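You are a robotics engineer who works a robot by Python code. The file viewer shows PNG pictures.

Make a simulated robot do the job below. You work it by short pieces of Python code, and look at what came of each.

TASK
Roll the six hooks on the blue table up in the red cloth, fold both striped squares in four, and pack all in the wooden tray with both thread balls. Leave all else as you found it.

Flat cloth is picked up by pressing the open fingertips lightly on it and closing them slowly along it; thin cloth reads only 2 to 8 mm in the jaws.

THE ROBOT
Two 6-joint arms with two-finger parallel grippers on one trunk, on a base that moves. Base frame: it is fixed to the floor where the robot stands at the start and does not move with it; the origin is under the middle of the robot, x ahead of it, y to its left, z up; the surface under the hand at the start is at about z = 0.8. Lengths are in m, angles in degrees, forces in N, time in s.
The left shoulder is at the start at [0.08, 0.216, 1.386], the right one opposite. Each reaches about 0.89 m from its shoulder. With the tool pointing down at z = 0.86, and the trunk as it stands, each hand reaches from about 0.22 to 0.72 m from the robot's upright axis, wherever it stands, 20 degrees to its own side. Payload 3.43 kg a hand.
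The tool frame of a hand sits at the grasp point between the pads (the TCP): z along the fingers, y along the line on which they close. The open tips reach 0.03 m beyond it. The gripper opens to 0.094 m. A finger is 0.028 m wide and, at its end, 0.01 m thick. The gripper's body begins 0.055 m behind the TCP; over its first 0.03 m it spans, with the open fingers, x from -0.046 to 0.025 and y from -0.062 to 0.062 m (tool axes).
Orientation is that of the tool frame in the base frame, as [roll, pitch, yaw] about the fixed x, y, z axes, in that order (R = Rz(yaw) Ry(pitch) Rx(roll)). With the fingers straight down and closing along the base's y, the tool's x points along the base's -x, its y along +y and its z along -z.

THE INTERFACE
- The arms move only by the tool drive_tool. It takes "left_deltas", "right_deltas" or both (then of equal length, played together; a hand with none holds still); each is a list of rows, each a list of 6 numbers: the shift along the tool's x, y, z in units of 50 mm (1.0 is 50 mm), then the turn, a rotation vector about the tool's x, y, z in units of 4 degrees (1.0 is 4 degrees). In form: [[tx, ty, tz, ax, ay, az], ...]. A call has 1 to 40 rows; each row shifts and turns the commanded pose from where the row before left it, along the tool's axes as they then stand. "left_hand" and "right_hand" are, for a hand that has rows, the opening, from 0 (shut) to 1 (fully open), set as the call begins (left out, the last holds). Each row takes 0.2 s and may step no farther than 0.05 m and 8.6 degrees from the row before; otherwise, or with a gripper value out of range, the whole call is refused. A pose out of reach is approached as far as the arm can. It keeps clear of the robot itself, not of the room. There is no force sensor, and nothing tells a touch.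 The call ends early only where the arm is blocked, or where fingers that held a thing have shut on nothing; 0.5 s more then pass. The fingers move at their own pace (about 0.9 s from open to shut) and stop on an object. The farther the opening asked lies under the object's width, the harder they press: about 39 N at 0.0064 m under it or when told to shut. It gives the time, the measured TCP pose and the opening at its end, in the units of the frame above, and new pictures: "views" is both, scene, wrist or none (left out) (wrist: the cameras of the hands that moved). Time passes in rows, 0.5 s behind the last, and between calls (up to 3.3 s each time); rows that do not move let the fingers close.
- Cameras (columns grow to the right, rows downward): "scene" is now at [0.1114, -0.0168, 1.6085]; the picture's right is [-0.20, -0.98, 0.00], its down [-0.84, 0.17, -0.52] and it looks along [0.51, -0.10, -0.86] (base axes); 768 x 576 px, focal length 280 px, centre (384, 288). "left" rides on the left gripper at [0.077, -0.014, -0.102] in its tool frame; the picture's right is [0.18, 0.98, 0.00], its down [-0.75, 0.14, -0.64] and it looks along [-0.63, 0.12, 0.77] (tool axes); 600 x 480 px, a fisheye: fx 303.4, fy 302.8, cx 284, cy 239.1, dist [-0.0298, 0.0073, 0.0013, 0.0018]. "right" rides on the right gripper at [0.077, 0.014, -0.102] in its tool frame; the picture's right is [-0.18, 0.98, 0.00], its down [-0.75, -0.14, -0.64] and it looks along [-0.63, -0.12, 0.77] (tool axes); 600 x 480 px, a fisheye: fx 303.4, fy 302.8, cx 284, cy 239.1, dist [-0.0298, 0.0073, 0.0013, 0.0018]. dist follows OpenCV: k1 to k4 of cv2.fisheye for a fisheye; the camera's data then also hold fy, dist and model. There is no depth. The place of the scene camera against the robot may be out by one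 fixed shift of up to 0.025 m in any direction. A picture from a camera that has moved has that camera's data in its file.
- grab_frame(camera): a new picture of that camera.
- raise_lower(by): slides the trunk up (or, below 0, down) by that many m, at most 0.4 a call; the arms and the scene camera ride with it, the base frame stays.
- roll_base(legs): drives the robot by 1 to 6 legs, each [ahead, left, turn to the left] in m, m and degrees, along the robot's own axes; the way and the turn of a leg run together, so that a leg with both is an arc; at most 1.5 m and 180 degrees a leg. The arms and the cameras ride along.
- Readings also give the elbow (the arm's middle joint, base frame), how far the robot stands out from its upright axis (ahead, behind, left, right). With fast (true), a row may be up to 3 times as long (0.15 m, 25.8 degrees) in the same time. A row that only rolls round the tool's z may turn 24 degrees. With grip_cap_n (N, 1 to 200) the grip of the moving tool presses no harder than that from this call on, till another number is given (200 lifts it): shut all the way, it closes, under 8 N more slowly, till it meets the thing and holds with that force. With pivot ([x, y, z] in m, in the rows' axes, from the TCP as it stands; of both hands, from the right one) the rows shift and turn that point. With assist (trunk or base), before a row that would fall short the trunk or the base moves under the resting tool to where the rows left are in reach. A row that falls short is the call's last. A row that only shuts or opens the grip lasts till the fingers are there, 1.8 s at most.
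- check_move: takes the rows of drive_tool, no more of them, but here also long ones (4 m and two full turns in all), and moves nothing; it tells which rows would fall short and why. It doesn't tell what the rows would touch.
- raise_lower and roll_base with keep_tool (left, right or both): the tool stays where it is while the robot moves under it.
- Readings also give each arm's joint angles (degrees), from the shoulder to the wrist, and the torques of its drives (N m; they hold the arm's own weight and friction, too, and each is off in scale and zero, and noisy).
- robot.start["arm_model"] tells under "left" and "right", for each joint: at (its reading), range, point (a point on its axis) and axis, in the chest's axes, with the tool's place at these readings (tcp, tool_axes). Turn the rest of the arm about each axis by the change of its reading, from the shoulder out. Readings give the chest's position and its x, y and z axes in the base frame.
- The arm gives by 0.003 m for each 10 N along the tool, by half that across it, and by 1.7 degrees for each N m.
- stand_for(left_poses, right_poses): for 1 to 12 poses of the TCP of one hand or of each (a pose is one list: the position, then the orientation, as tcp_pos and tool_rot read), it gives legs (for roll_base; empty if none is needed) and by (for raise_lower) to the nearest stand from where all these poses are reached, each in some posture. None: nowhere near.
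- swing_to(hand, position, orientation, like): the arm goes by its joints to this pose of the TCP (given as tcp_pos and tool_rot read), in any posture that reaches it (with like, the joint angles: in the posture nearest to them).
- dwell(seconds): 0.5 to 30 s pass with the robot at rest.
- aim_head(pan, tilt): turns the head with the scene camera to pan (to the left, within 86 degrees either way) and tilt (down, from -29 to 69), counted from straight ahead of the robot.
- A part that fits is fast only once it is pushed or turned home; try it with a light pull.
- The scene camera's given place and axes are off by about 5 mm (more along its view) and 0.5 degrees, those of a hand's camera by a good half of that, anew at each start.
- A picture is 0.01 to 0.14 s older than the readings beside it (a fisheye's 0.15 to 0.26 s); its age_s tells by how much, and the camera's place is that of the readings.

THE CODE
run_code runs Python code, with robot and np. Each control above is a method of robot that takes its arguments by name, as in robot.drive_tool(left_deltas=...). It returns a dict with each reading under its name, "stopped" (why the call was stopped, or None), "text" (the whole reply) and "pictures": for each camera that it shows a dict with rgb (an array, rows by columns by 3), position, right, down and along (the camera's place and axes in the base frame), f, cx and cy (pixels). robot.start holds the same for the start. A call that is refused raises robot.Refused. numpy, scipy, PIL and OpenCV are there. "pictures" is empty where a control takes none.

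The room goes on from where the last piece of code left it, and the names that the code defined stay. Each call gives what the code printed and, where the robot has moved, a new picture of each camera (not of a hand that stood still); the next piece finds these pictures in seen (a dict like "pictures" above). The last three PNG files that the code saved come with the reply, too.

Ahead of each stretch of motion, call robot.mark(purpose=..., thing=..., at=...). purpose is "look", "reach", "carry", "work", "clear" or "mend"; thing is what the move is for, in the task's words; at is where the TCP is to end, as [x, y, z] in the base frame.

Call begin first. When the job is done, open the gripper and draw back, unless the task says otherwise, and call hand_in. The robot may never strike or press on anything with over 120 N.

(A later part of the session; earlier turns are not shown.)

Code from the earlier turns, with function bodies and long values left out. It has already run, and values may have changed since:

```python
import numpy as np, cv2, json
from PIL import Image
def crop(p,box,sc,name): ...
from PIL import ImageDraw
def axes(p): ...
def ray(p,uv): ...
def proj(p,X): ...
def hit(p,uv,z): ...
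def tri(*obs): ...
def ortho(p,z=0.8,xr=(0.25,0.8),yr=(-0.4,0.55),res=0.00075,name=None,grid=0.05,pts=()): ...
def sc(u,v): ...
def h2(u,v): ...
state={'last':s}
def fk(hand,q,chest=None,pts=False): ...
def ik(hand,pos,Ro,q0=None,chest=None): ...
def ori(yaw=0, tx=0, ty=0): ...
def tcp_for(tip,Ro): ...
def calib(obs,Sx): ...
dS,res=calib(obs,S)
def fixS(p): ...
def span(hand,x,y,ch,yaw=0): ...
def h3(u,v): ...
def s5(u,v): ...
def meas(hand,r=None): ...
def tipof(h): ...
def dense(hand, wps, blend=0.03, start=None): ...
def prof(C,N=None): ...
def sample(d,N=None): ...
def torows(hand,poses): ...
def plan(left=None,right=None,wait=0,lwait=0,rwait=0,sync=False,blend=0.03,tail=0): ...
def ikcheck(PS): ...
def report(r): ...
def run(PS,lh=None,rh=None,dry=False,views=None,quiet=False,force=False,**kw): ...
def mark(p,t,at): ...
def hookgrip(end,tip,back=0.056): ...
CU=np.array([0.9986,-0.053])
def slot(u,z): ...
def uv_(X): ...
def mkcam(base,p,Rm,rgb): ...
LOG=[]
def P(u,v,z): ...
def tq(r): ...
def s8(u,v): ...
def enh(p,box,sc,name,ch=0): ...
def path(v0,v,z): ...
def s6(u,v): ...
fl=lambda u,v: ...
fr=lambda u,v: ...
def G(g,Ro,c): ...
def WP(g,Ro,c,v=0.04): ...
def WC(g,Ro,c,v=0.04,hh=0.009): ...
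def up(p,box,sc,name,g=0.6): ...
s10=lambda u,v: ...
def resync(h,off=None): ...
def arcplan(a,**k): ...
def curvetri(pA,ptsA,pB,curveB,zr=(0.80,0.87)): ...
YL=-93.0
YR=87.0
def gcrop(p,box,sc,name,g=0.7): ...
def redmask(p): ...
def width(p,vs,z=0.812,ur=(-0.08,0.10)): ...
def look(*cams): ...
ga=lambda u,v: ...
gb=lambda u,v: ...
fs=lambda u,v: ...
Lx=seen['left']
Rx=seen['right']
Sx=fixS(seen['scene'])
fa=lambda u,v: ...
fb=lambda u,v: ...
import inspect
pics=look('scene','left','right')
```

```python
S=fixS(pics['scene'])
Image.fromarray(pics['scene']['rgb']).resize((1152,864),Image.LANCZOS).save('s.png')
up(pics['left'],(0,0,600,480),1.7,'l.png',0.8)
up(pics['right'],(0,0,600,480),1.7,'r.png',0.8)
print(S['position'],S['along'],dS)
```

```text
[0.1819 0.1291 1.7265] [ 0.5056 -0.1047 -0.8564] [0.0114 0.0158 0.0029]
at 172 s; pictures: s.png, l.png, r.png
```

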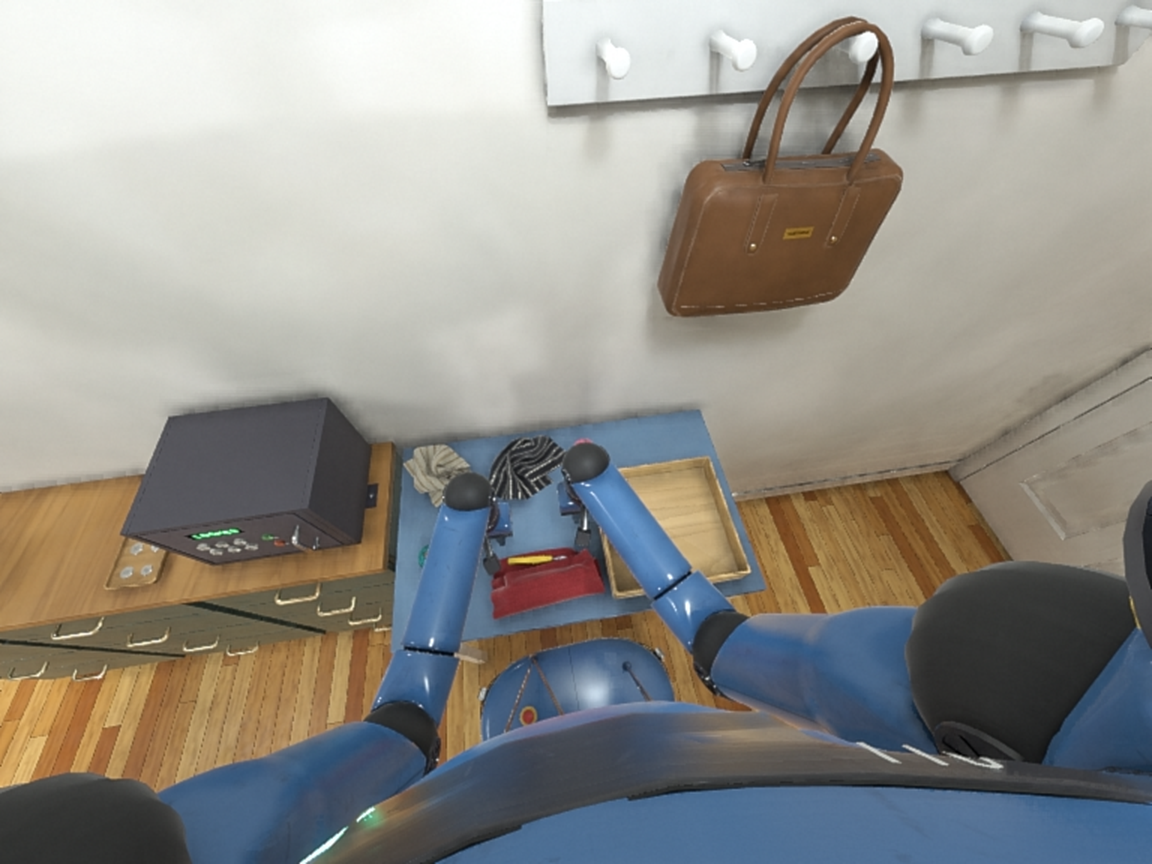

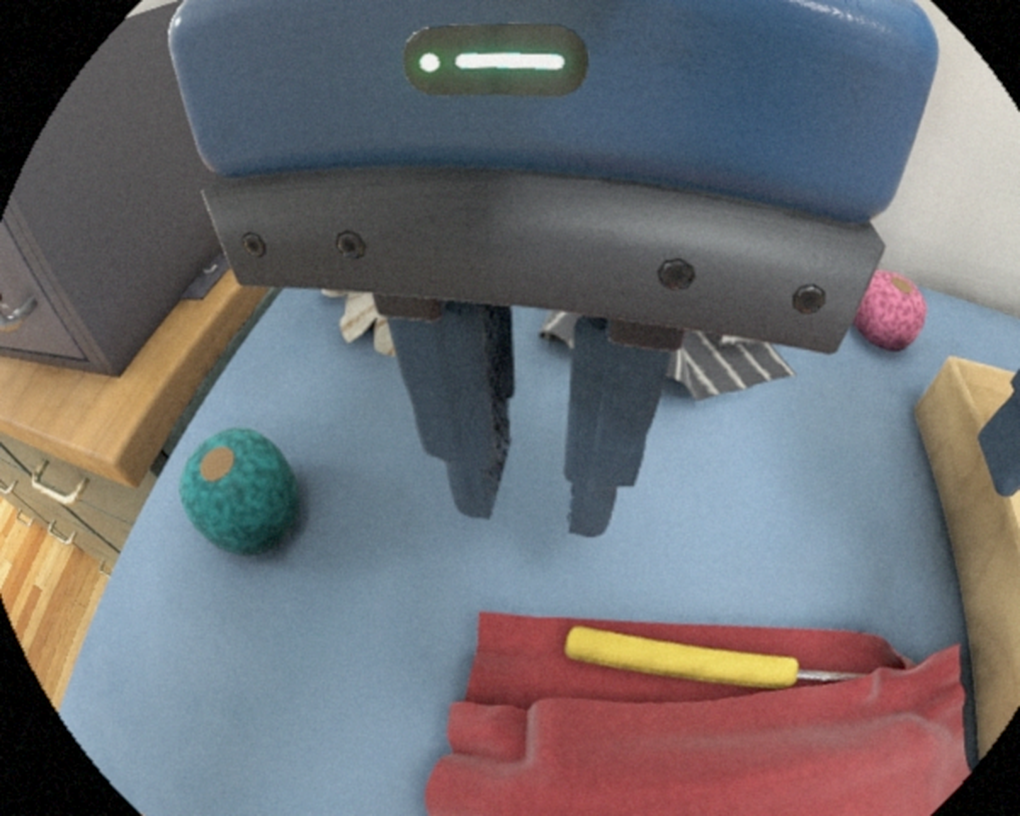

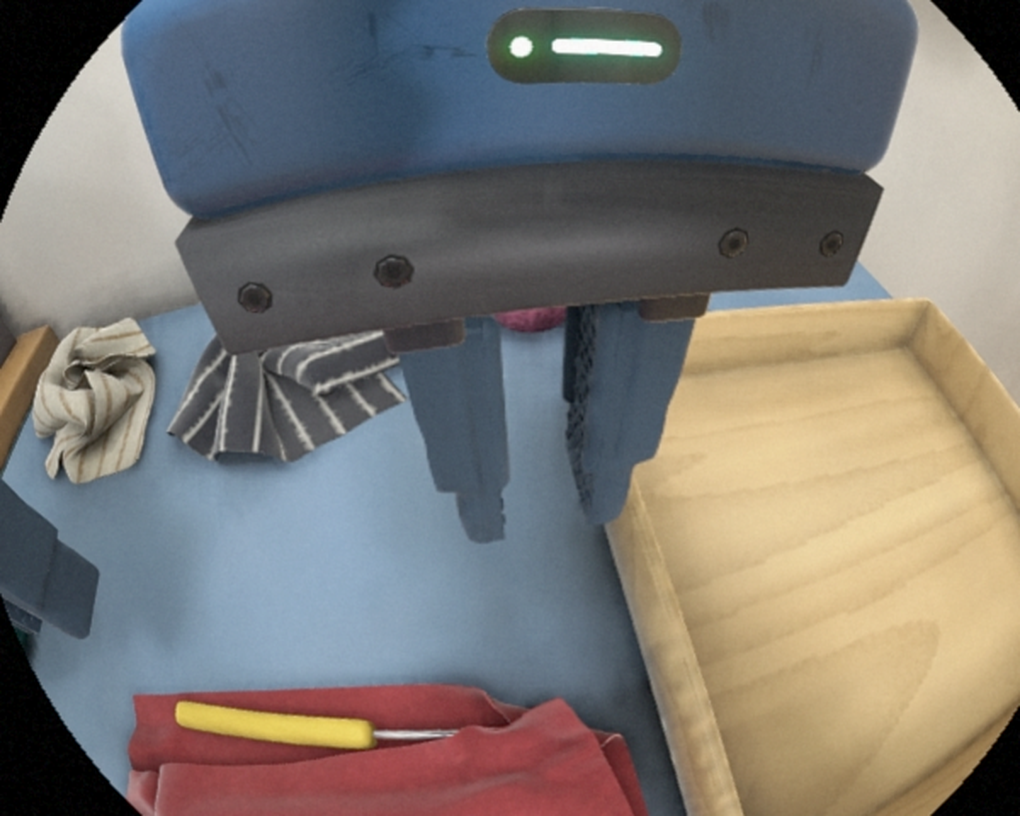

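```python
RL=ori(YL);RR=ori(YR)
mark('mend','red cloth',P(0.033,0.102,0.83))
PS=plan(left=[(P(0.042,0.112,0.862),ori(-70),0.03),(P(0.035,0.102,0.828),RL,0.02)],
        right=[(P(0.05,-0.068,0.872),ori(64),0.03),(P(0.039,-0.035,0.828),RR,0.02)],sync=True)
r=run(PS,lh=0.0,rh=0.0,grip_cap_n=15)
pics=look('scene','left','right')
up(pics['left'],(0,0,600,480),1.7,'l.png',0.8)
up(pics['right'],(0,0,600,480),1.7,'r.png',0.8)
```

```text
13 rows
left tip [0.4526 0.243  0.8286] err mm [0.2 0.4 0.6] deg 0.2 w 0.0 q [-18.3, -2.8, 0.0, 86.2, -0.2, -83.4, -74.6]
right tip [0.4492 0.1054 0.8268] err mm [ 0.1 -0.3 -1.2] deg 0.4 w 0.0 q [-31.5, 2.6, 0.0, 79.8, 0.2, -82.2, -55.8]
t 174.8 stopped None chest [0.0594, 0.1301, 1.5011]
at 175 s; pictures: scene, right, left, l.png, r.png
```

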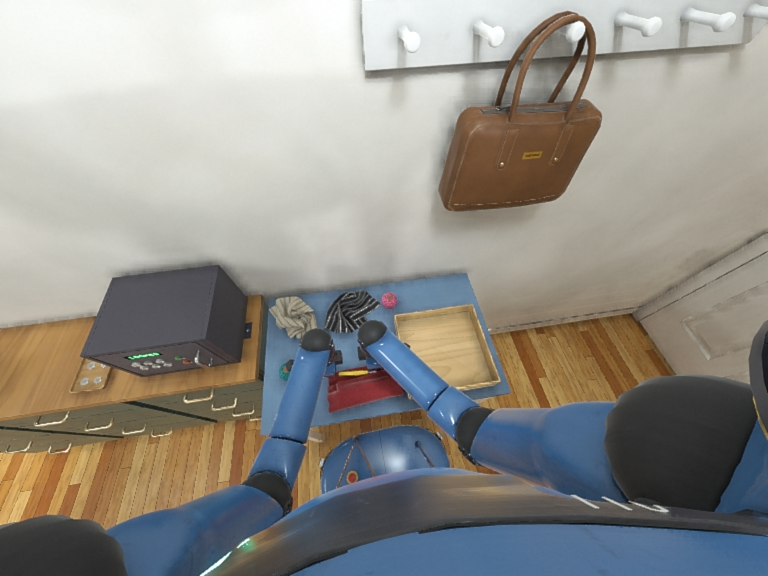

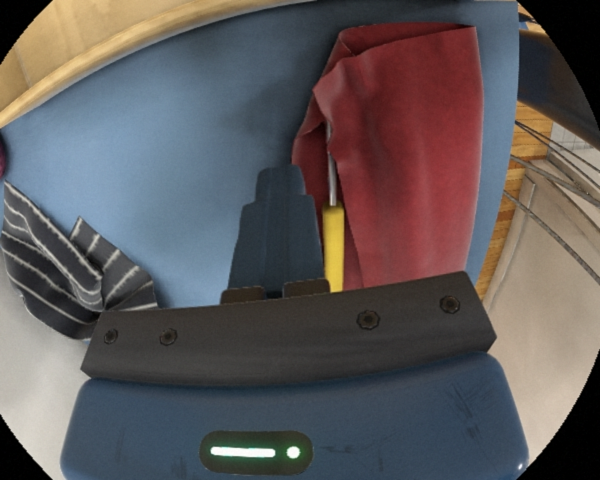

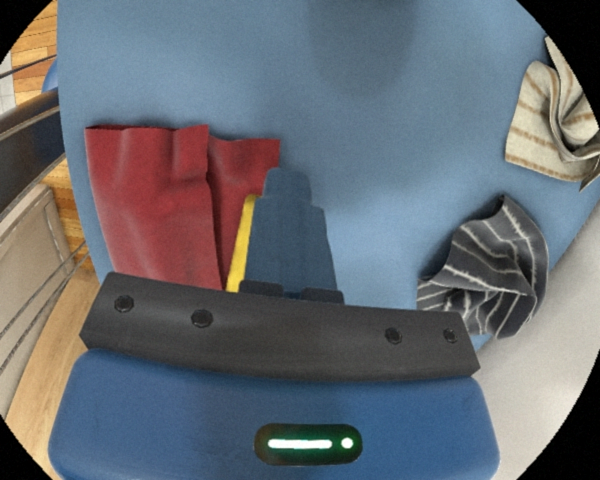

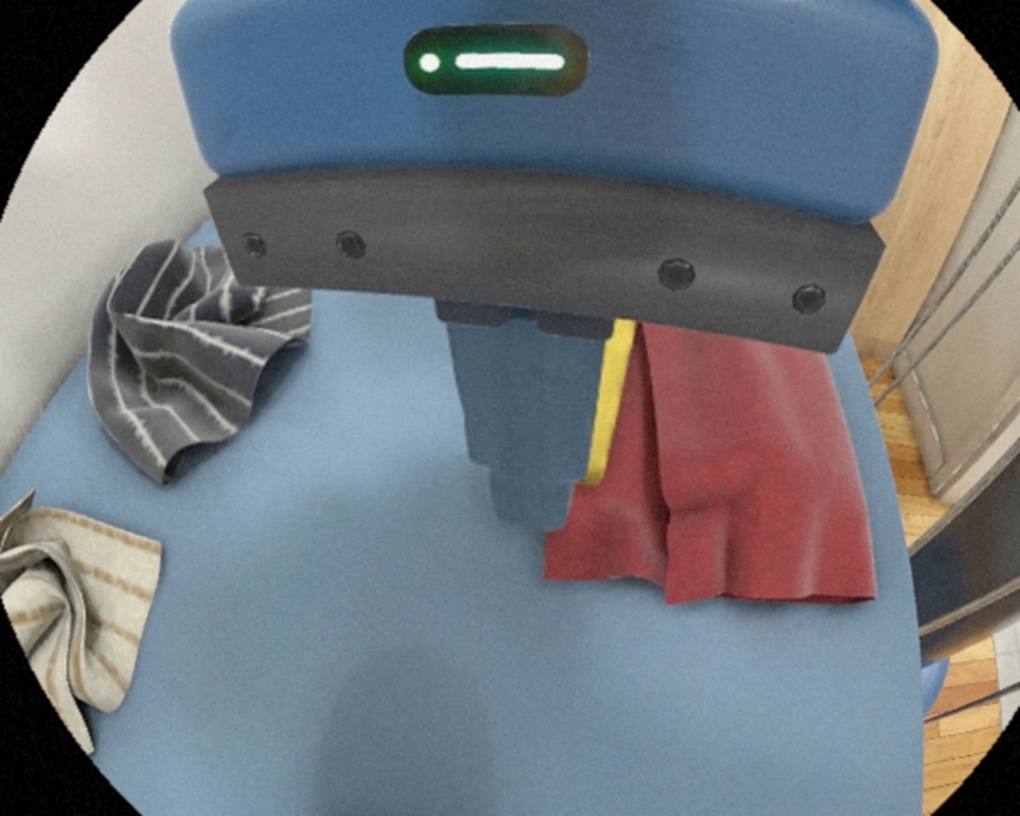

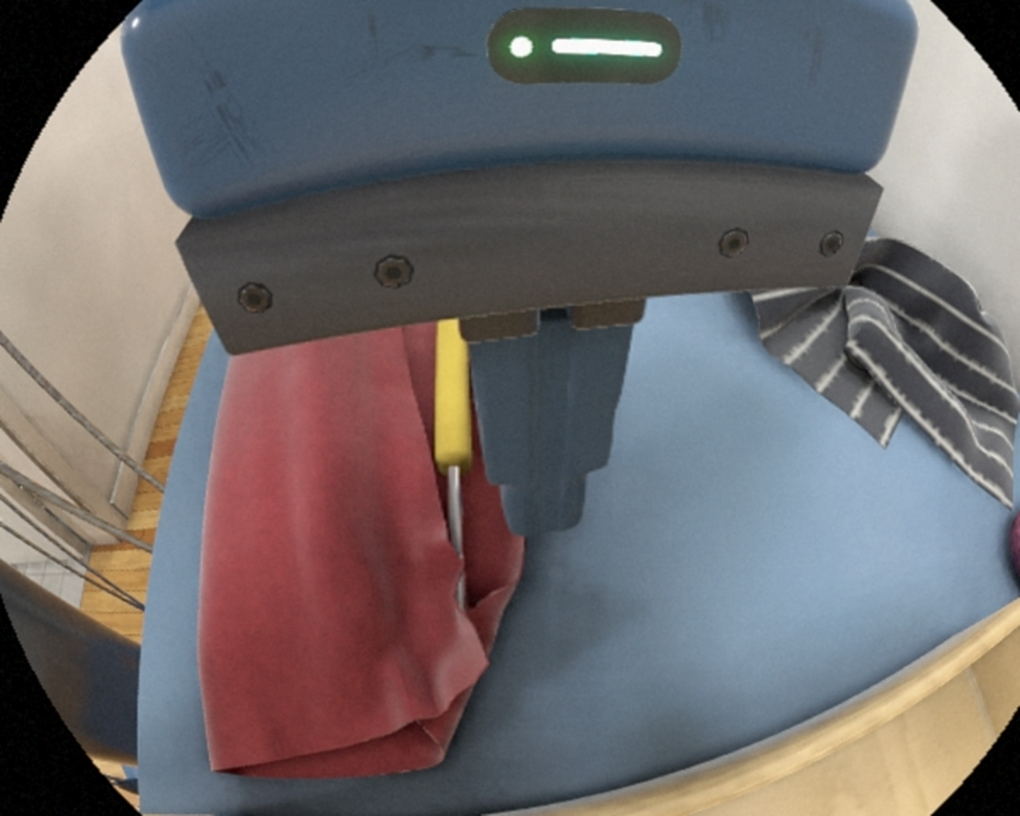

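```python
def foot(p,centre,Ro,w=0.0,z=None):
    # outline of both fingertips, for drawing
    out=[]
    for s in(-1,1):
        q=[np.array(centre)+Ro[:,0]*a+Ro[:,1]*s*(w/2+b) for a,b in((-.014,0),(.014,0),(.014,.01),(-.014,.01),(-.014,0))]
        out.append(proj(p,np.array(q)))
    return out
def over(p,box,sc,name,polys=(),pts=(),g=0.75,flip=True):
    a=(p['rgb'][box[1]:box[3],box[0]:box[2]]/255.)**g*255
    im=Image.fromarray(a.astype(np.uint8)).resize((int(a.shape[1]*sc),int(a.shape[0]*sc)),Image.LANCZOS);d=ImageDraw.Draw(im)
    f=lambda q:((q[0]+.5-box[0])*sc,(q[1]+.5-box[1])*sc)
    for pl in polys: d.line([f(q) for q in pl],fill=(0,255,255),width=1)
    for q in pts:
        x,y=f(q);d.ellipse([x-3,y-3,x+3,y+3],outline=(0,255,0))
    if flip: im=im.rotate(180)
    im.save(name)
over(pics['left'],(60,80,380,320),3.2,'l.png',foot(pics['left'],P(0.033,0.102,0.801),RL),flip=False)
over(pics['right'],(220,0,540,300),3,'r.png',foot(pics['right'],P(0.037,-0.035,0.801),RR),flip=False)
print(uv_(hit(pics['left'],(279,139),0.802)),uv_(hit(pics['left'],(250,196),0.808)))
for q in[(292,160),(297,135),(306,115),(316,97),(340,31),(477,26)]: print(q,uv_(hit(pics['right'],q,0.802)))
```

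```text
[0.0293 0.1203 0.802 ] [0.0185 0.084  0.808 ]
(292, 160) [ 0.0333 -0.0395  0.802 ]
(297, 135) [ 0.0281 -0.0542  0.802 ]
(306, 115) [ 0.0215 -0.065   0.802 ]
(316, 97) [ 0.0148 -0.0743  0.802 ]
(340, 31) [-0.0024 -0.1086  0.802 ]
(477, 26) [-0.082 -0.113  0.802]
at 175 s; pictures: l.png, r.png
```

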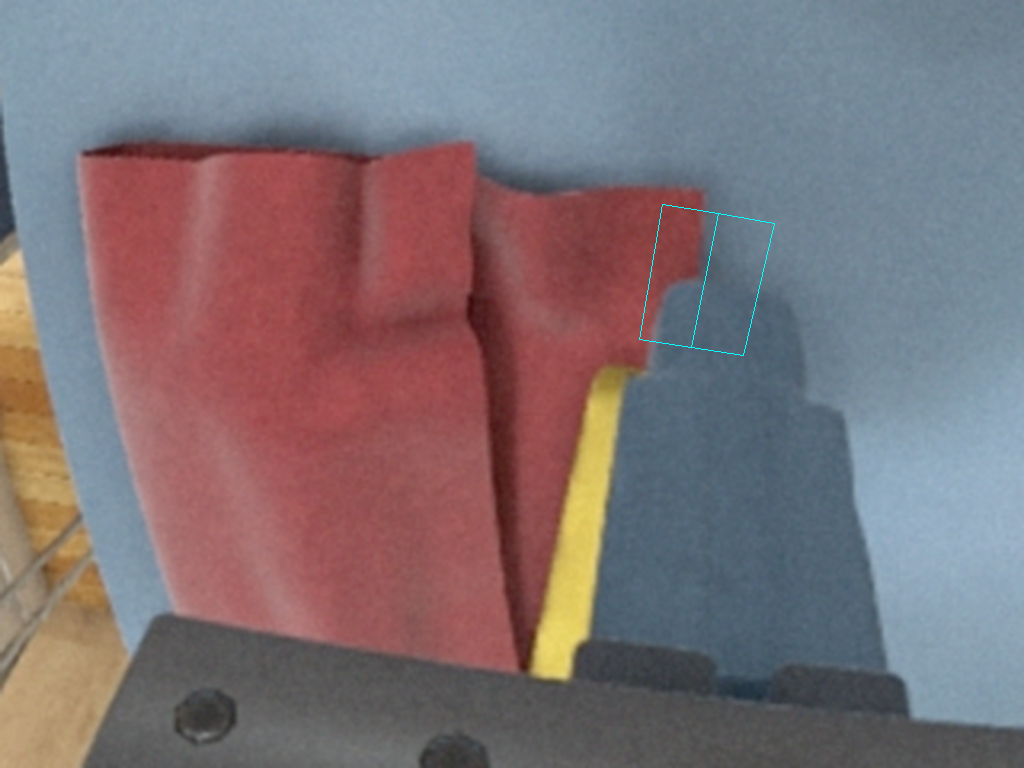

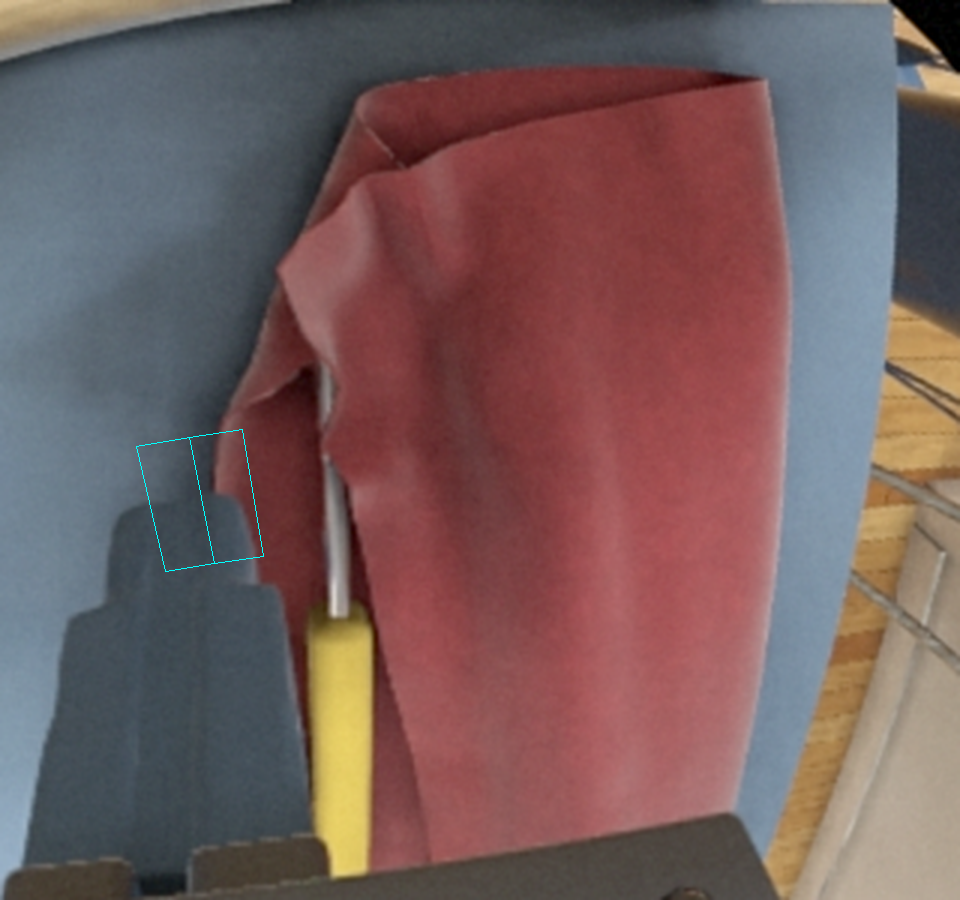

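```python
mark('mend','red cloth',P(0.118,0.103,0.80))
PS=plan(left=[(P(0.030,0.103,0.808),RL,0.015),(P(0.030,0.103,0.7987),RL,0.006)],
        right=[(P(0.033,-0.032,0.808),RR,0.015),(P(0.033,-0.032,0.7995),RR,0.006)],sync=True,blend=0.003)
run(PS)
PS=plan(left=[(P(0.122,0.103,0.7987),RL,0.012)],right=[(P(0.121,-0.032,0.7995),RR,0.012)],sync=True)
r=run(PS);tq(r)
pics=look('scene','left','right')
up(pics['left'],(0,0,600,480),1.7,'l.png',0.8)
up(pics['right'],(0,0,600,480),1.7,'r.png',0.8)
```

```text
4 rows
left tip [0.4475 0.244  0.8011] err mm [-0.   0.1  2.4] deg 0.4 w 0.0 q [-18.4, -2.3, 0.0, 80.4, -0.2, -78.1, -74.3]
right tip [0.4443 0.109  0.8014] err mm [0.9 0.  1.9] deg 0.4 w 0.0 q [-32.4, 3.6, 0.0, 73.7, 0.2, -77.1, -54.8]
t 175.9 stopped None chest [0.058, 0.1299, 1.5014]
9 rows
left tip [0.539  0.2395 0.8011] err mm [-0.3  0.5  2.4] deg 0.3 w 0.0 q [-14.9, 13.2, 0.0, 61.2, -0.1, -74.5, -77.8]
right tip [0.5316 0.1048 0.8015] err mm [0.5 0.5 2. ] deg 0.4 w 0.0 q [-25.7, 17.6, 0.0, 54.9, 0.3, -72.5, -61.6]
t 178.0 stopped None chest [0.0581, 0.13, 1.5011]
torques [-0.18, 14.75, 0.33, 8.56, -0.12, 0.24, 0.07] [-1.59, 6.71, 0.7, 2.15, -0.22, 0.61, -0.01]
at 178 s; pictures: scene, right, left, l.png, r.png
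```

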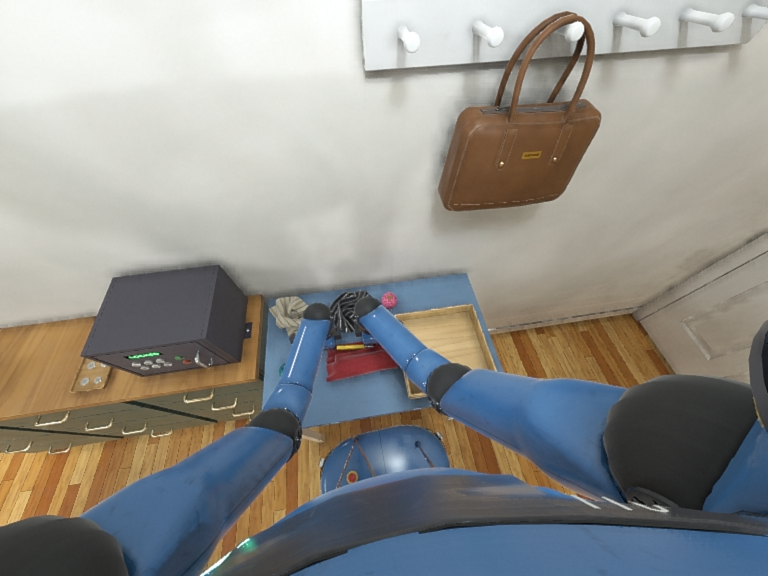

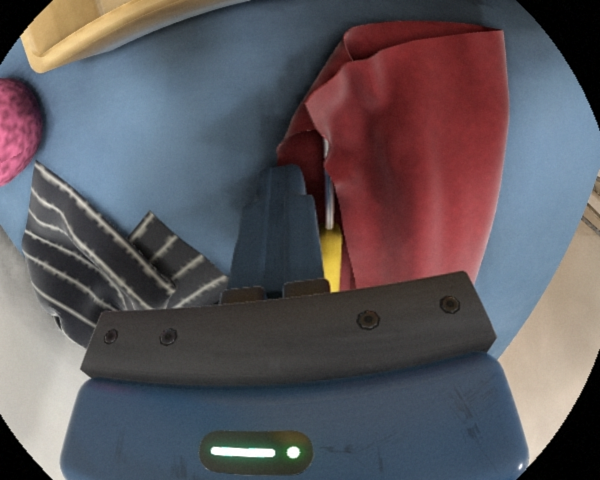

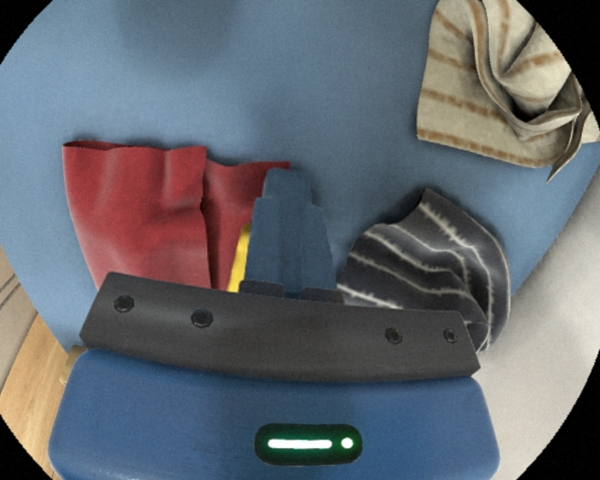

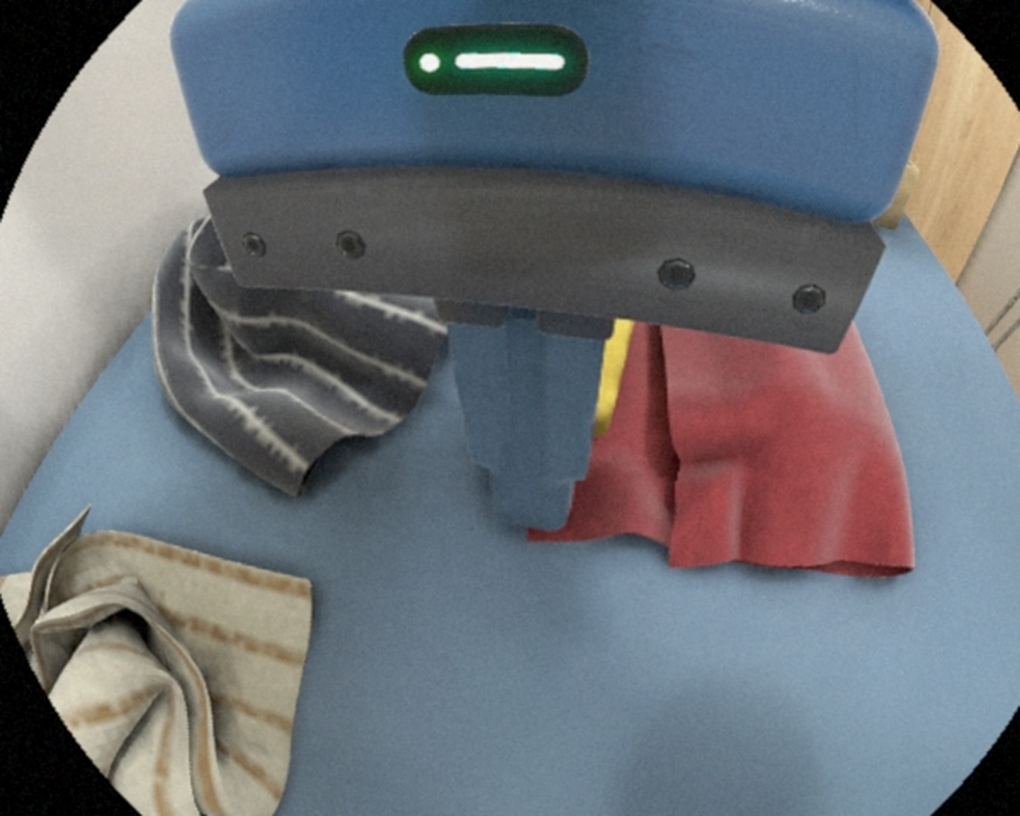

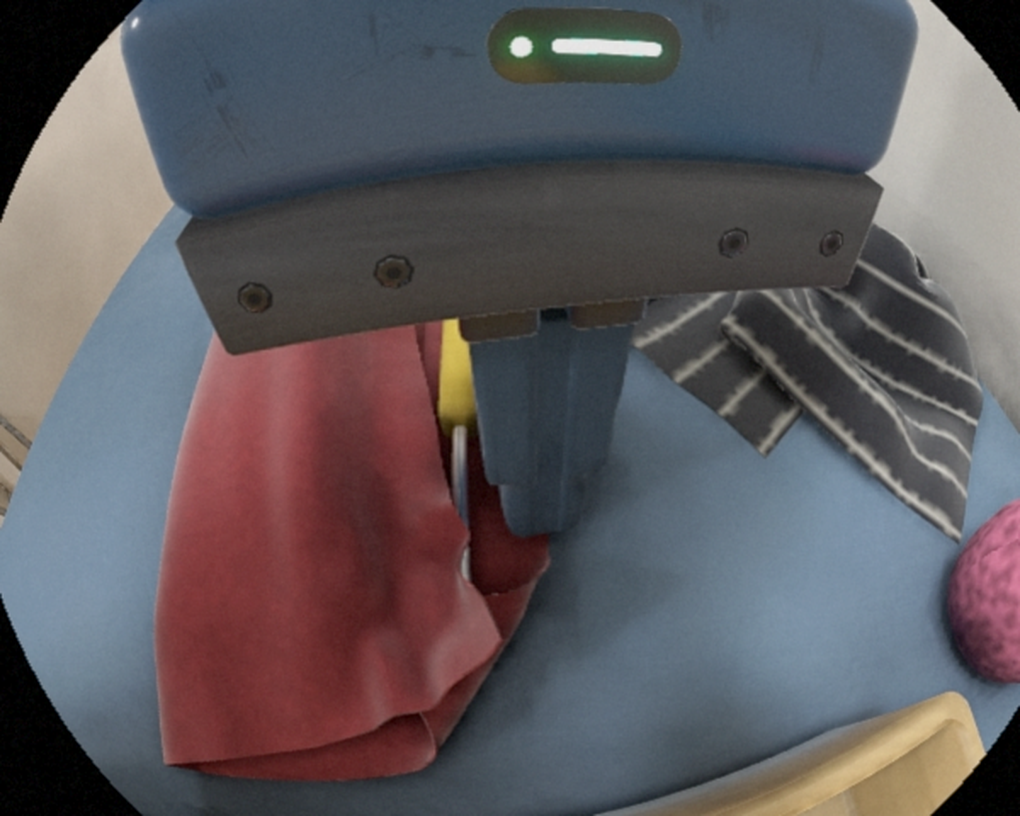

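```python
A=LOG[-2];B=LOG[-1]
def shifted(p,d):
    q=dict(p);q['position']=np.array(p['position'])+d;return q
dL=np.array([*(CU*0.0915),0]);dR=np.array([*(CU*0.0873),0])
over(A['right'],(270,10,390,230),4.3,'a.png',flip=False)
over(B['right'],(260,10,380,230),4.3,'b.png',flip=False)
im=Image.new('RGB',(1040,946));im.paste(Image.open('a.png'),(0,0));im.paste(Image.open('b.png'),(520,0));im.save('r.png')
over(A['left'],(150,110,270,290),4.3,'a.png',flip=False)
over(B['left'],(150,120,270,300),4.3,'b.png',flip=False)
im=Image.new('RGB',(1040,774));im.paste(Image.open('a.png'),(0,0));im.paste(Image.open('b.png'),(520,0));im.save('l.png')
import os;os.remove('a.png');os.remove('b.png')
```

```text
at 178 s; pictures: r.png, l.png
```

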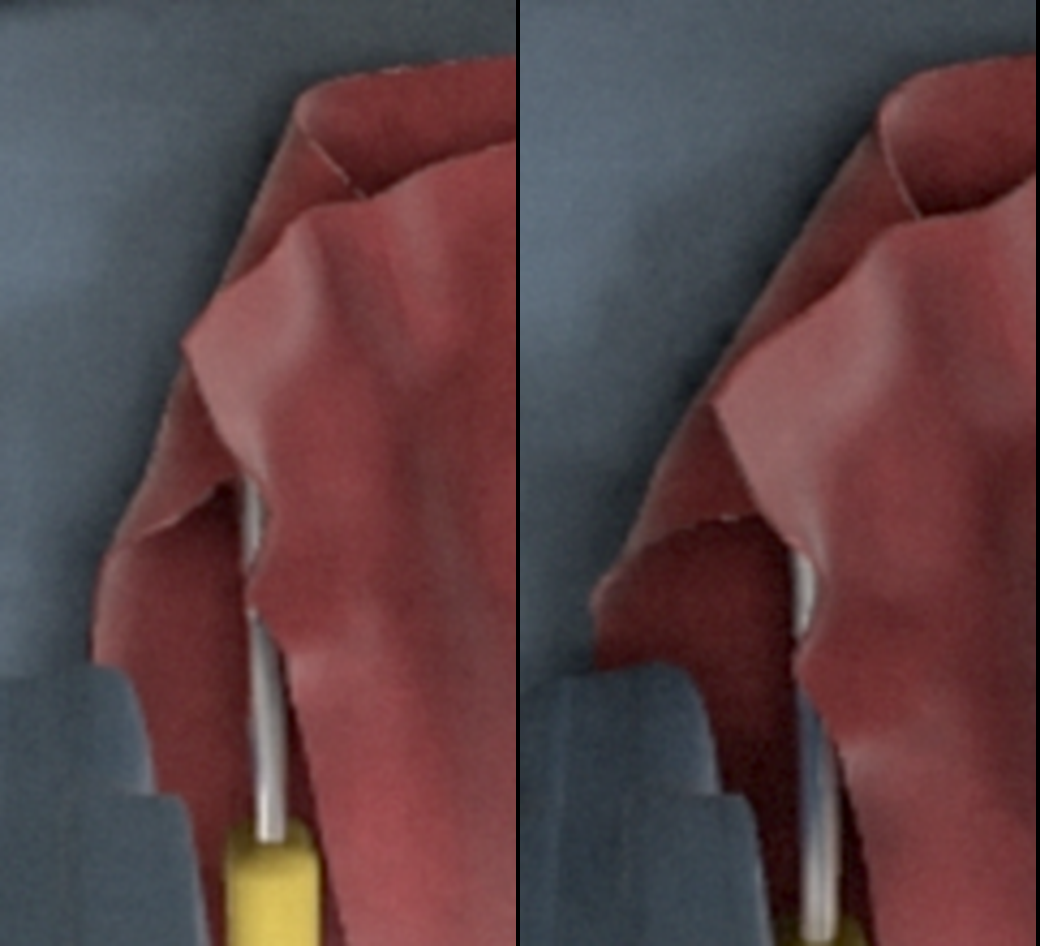

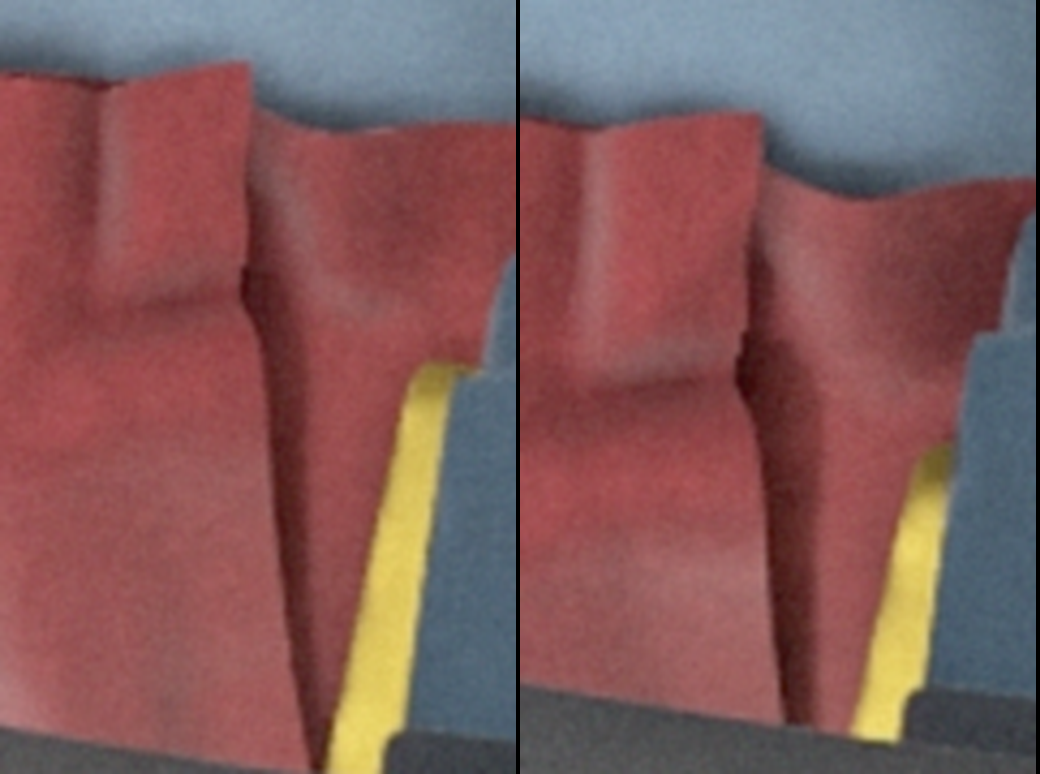

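```python
def T2(pa,ua,pb,ub):
    X,e=tri((pa,np.array(ua)-.5),(pb,np.array(ub)-.5));return uv_(X),np.round(np.array(e)*1000,1)
AR=shifted(A['right'],dR);AL=shifted(A['left'],dL)
print('Rcorner',T2(AR,(312.8,89.8),B['right'],(304.9,103.7)))
print('Rridge',T2(AR,(327.7,147.2),B['right'],(324.4,164)))
print('Rside1',T2(AR,(270+310/4.3,10+208/4.3),B['right'],(260+(890-520)/4.3,10+226/4.3)))
print('Rfoldcorner',T2(AR,(270+297/4.3,10+103/4.3),B['right'],(260+(880-520)/4.3,10+105/4.3)))
print('Rnearfold',T2(AR,(477.5,26),B['right'],(504,31)))
print('Lcorner',T2(AL,(207.9,124.7),B['left'],(206.3,146.7)))
print('Lridge',T2(AL,(205.8,179.1),B['left'],(200,208.4)))
print('Lnearfold',T2(AL,(85.5,128),B['left'],(62.5,146)))
for nm,p,q,z in(('Lc',B['left'],(206,146),0.809),('Lr',B['left'],(199.5,208),0.819),('Rc',B['right'],(304.4,103),0.835),('Rr',B['right'],(324,163.5),0.816)): print(nm,uv_(hit(p,q,z)))
ortho(fixS(B['scene']),0.81,(0.28,0.62),(-0.02,0.32),0.0004,'s.png');
```

```text
Rcorner (array([ 0.1061, -0.0928,  0.8684]), array([1., 1.]))
Rridge (array([ 0.1006, -0.0514,  0.818 ]), array([0.4, 0.4]))
Rside1 (array([ 0.1173, -0.1175,  0.9932]), array([0.2, 0.2]))
Rfoldcorner (array([ 0.1232, -0.1145,  1.0262]), array([1.3, 1.3]))
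Rnearfold (array([ 0.0315, -0.1111,  0.8405]), array([2.2, 2.2]))
Lcorner (array([0.0816, 0.1252, 0.8078]), array([0.2, 0.2]))
Lridge (array([0.0826, 0.095 , 0.8138]), array([1., 1.]))
Lnearfold (array([0.0101, 0.1243, 0.8196]), array([1.4, 1.4]))
Lc [0.0821 0.1259 0.809 ]
Lr [0.0826 0.0986 0.819 ]
Rc [ 0.1047 -0.0834  0.835 ]
Rr [ 0.1001 -0.0502  0.816 ]
at 178 s; pictures: s.png
```

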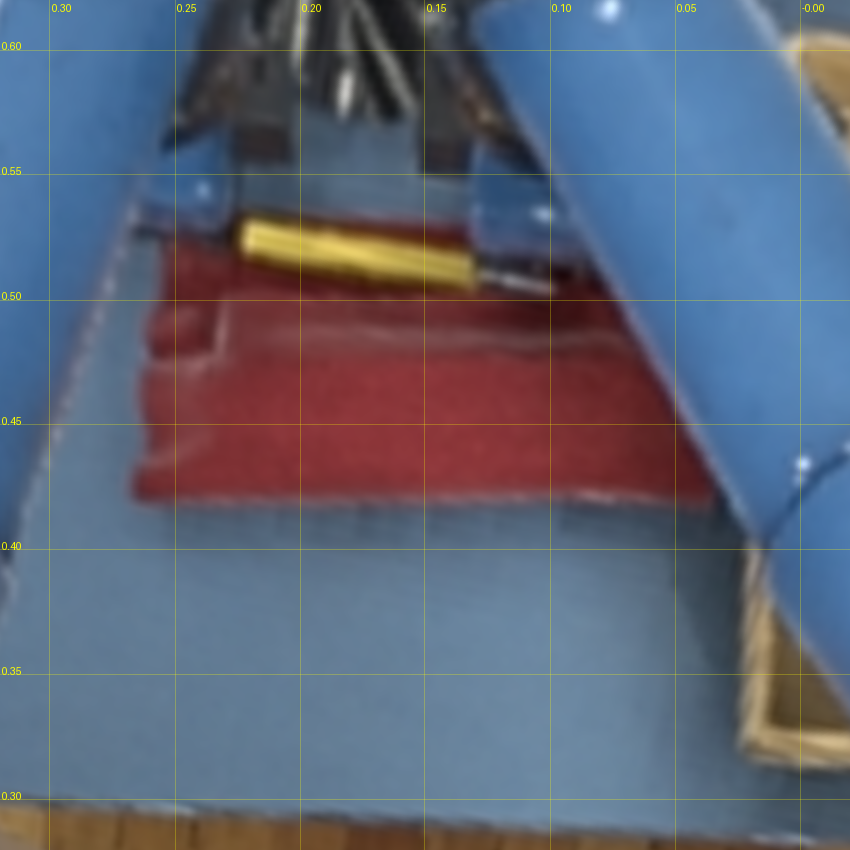

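```python
C0=LOG[-3]
over(C0['right'],(190,0,360,100),6,'r.png',flip=False)
over(C0['left'],(0,20,150,130),6.5,'l.png',flip=False)
```

```text
at 178 s; pictures: r.png, l.png
```

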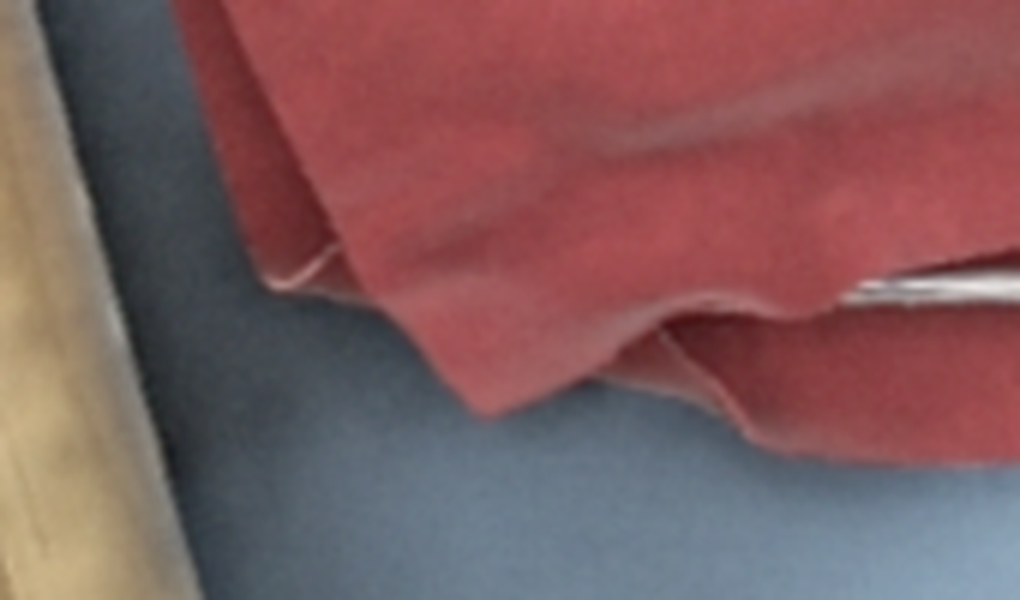

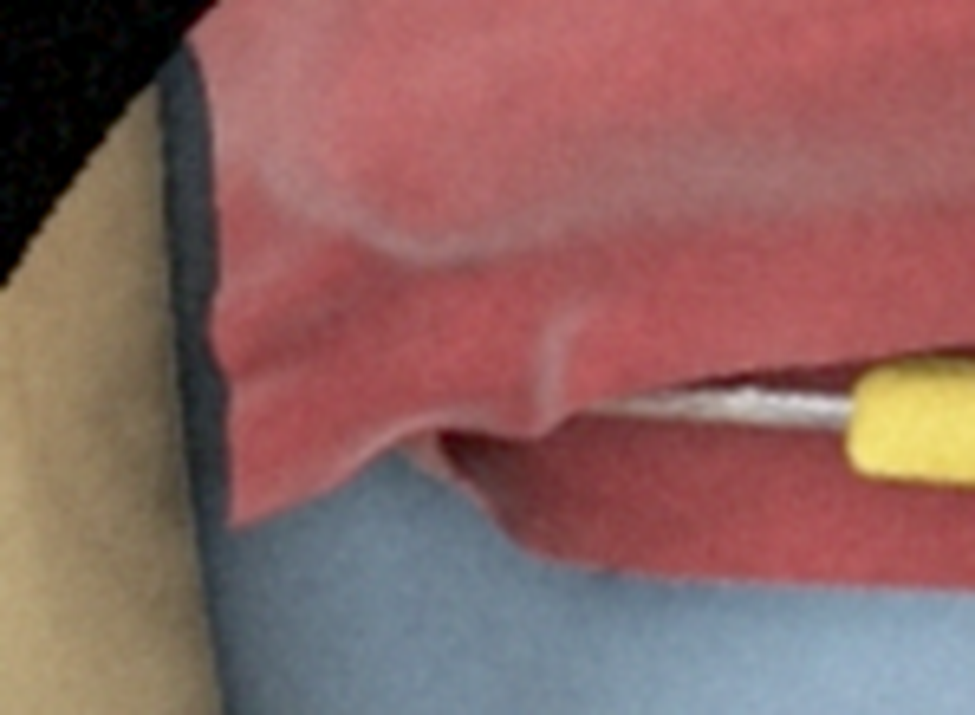

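```python
CR=shifted(C0['right'],dR)
print('corner',T2(CR,(190+484/6,420/6),AR,(312.8,89.8)))
print('kink',T2(CR,(190+385/6,308/6),AR,(270+310/4.3,10+208/4.3)))
print('hem bend',T2(CR,(190+690/6,308/6),AR,(270+266/4.3,10+495/4.3)))
print('ridge',T2(CR,(190+800/6,320/6),AR,(327.7,147.2)))
print('lowfold right',T2(CR,(190+272/6,290/6),AR,(270+297/4.3,10+103/4.3)))
print('lowfold far',T2(CR,(190+750/6,440/6),AR,(270+105/4.3,10+555/4.3)))
print('low edge',T2(CR,(190+665/6,335/6),AR,(270+215/4.3,10+490/4.3)))
for X,e in curvetri(AR,[(360,50),(375,44),(390,40),(420,35),(450,30)],CR,[(190+385/6,308/6),(190+340/6,240/6),(190+280/6,120/6),(190+222/6,0)]): print(uv_(X),round(e,1))
```

```text
corner (array([ 0.1045, -0.0841,  0.8255]), array([0.2, 0.2]))
kink (array([ 0.0892, -0.0941,  0.813 ]), array([1.8, 1.8]))
hem bend (array([ 0.0969, -0.0603,  0.8103]), array([0.1, 0.1]))
ridge (array([ 0.1003, -0.0484,  0.8106]), array([0.2, 0.2]))
lowfold right (array([ 0.0855, -0.107 ,  0.7991]), array([0.3, 0.3]))
lowfold far (array([ 0.1157, -0.0555,  0.8082]), array([1.6, 1.6]))
low edge (array([ 0.1013, -0.0628,  0.8105]), array([1.7, 1.7]))
[ 0.0768 -0.0978  0.805 ] 0.1
[ 0.0674 -0.1002  0.8005] 0.1
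[ 0.0588 -0.1022  0.8   ] 0.2
[ 0.0467 -0.1057  0.812 ] 7.3
[ 0.0436 -0.1099  0.8375] 25.4
at 178 s; pictures: none, as the robot has not moved
```

```python
mark('mend','red cloth',P(0.077,0.101,0.83))
PS=plan(left=[(P(0.122,0.103,0.822),RL,0.02)],right=[(P(0.122,-0.033,0.826),RR,0.02)],sync=True)
run(PS,quiet=True)
PS=plan(left=[(P(0.105,0.102,0.836),RL,0.025),(P(0.077,0.101,0.830),RL,0.02)],right=[(P(0.112,-0.055,0.848),RR,0.025),(P(0.095,-0.088,0.842),RR,0.02)],sync=True)
r=run(PS,lh=0.025,rh=0.032)
pics=look('left','right')
over(pics['left'],(130,80,370,260),4,'l.png',foot(pics['left'],P(0.077,0.101,0.8045),RL,0.025),flip=False)
over(pics['right'],(180,40,420,260),4,'r.png',foot(pics['right'],P(0.095,-0.088,0.8115),RR,0.032),flip=False)
```

```text
5 rows
left tip [0.4947 0.2399 0.8305] err mm [0.5 0.5 0.5] deg 0.3 w 0.0249 q [-16.7, 3.8, 0.0, 79.0, -0.2, -82.9, -76.5]
right tip [0.5025 0.0493 0.8412] err mm [ 0.3 -0.5 -0.8] deg 0.4 w 0.0319 q [-20.2, 6.0, 0.0, 78.3, 0.3, -84.1, -67.0]
t 180.6 stopped None chest [0.0591, 0.13, 1.5011]
at 181 s; pictures: scene, right, left, l.png, r.png
```

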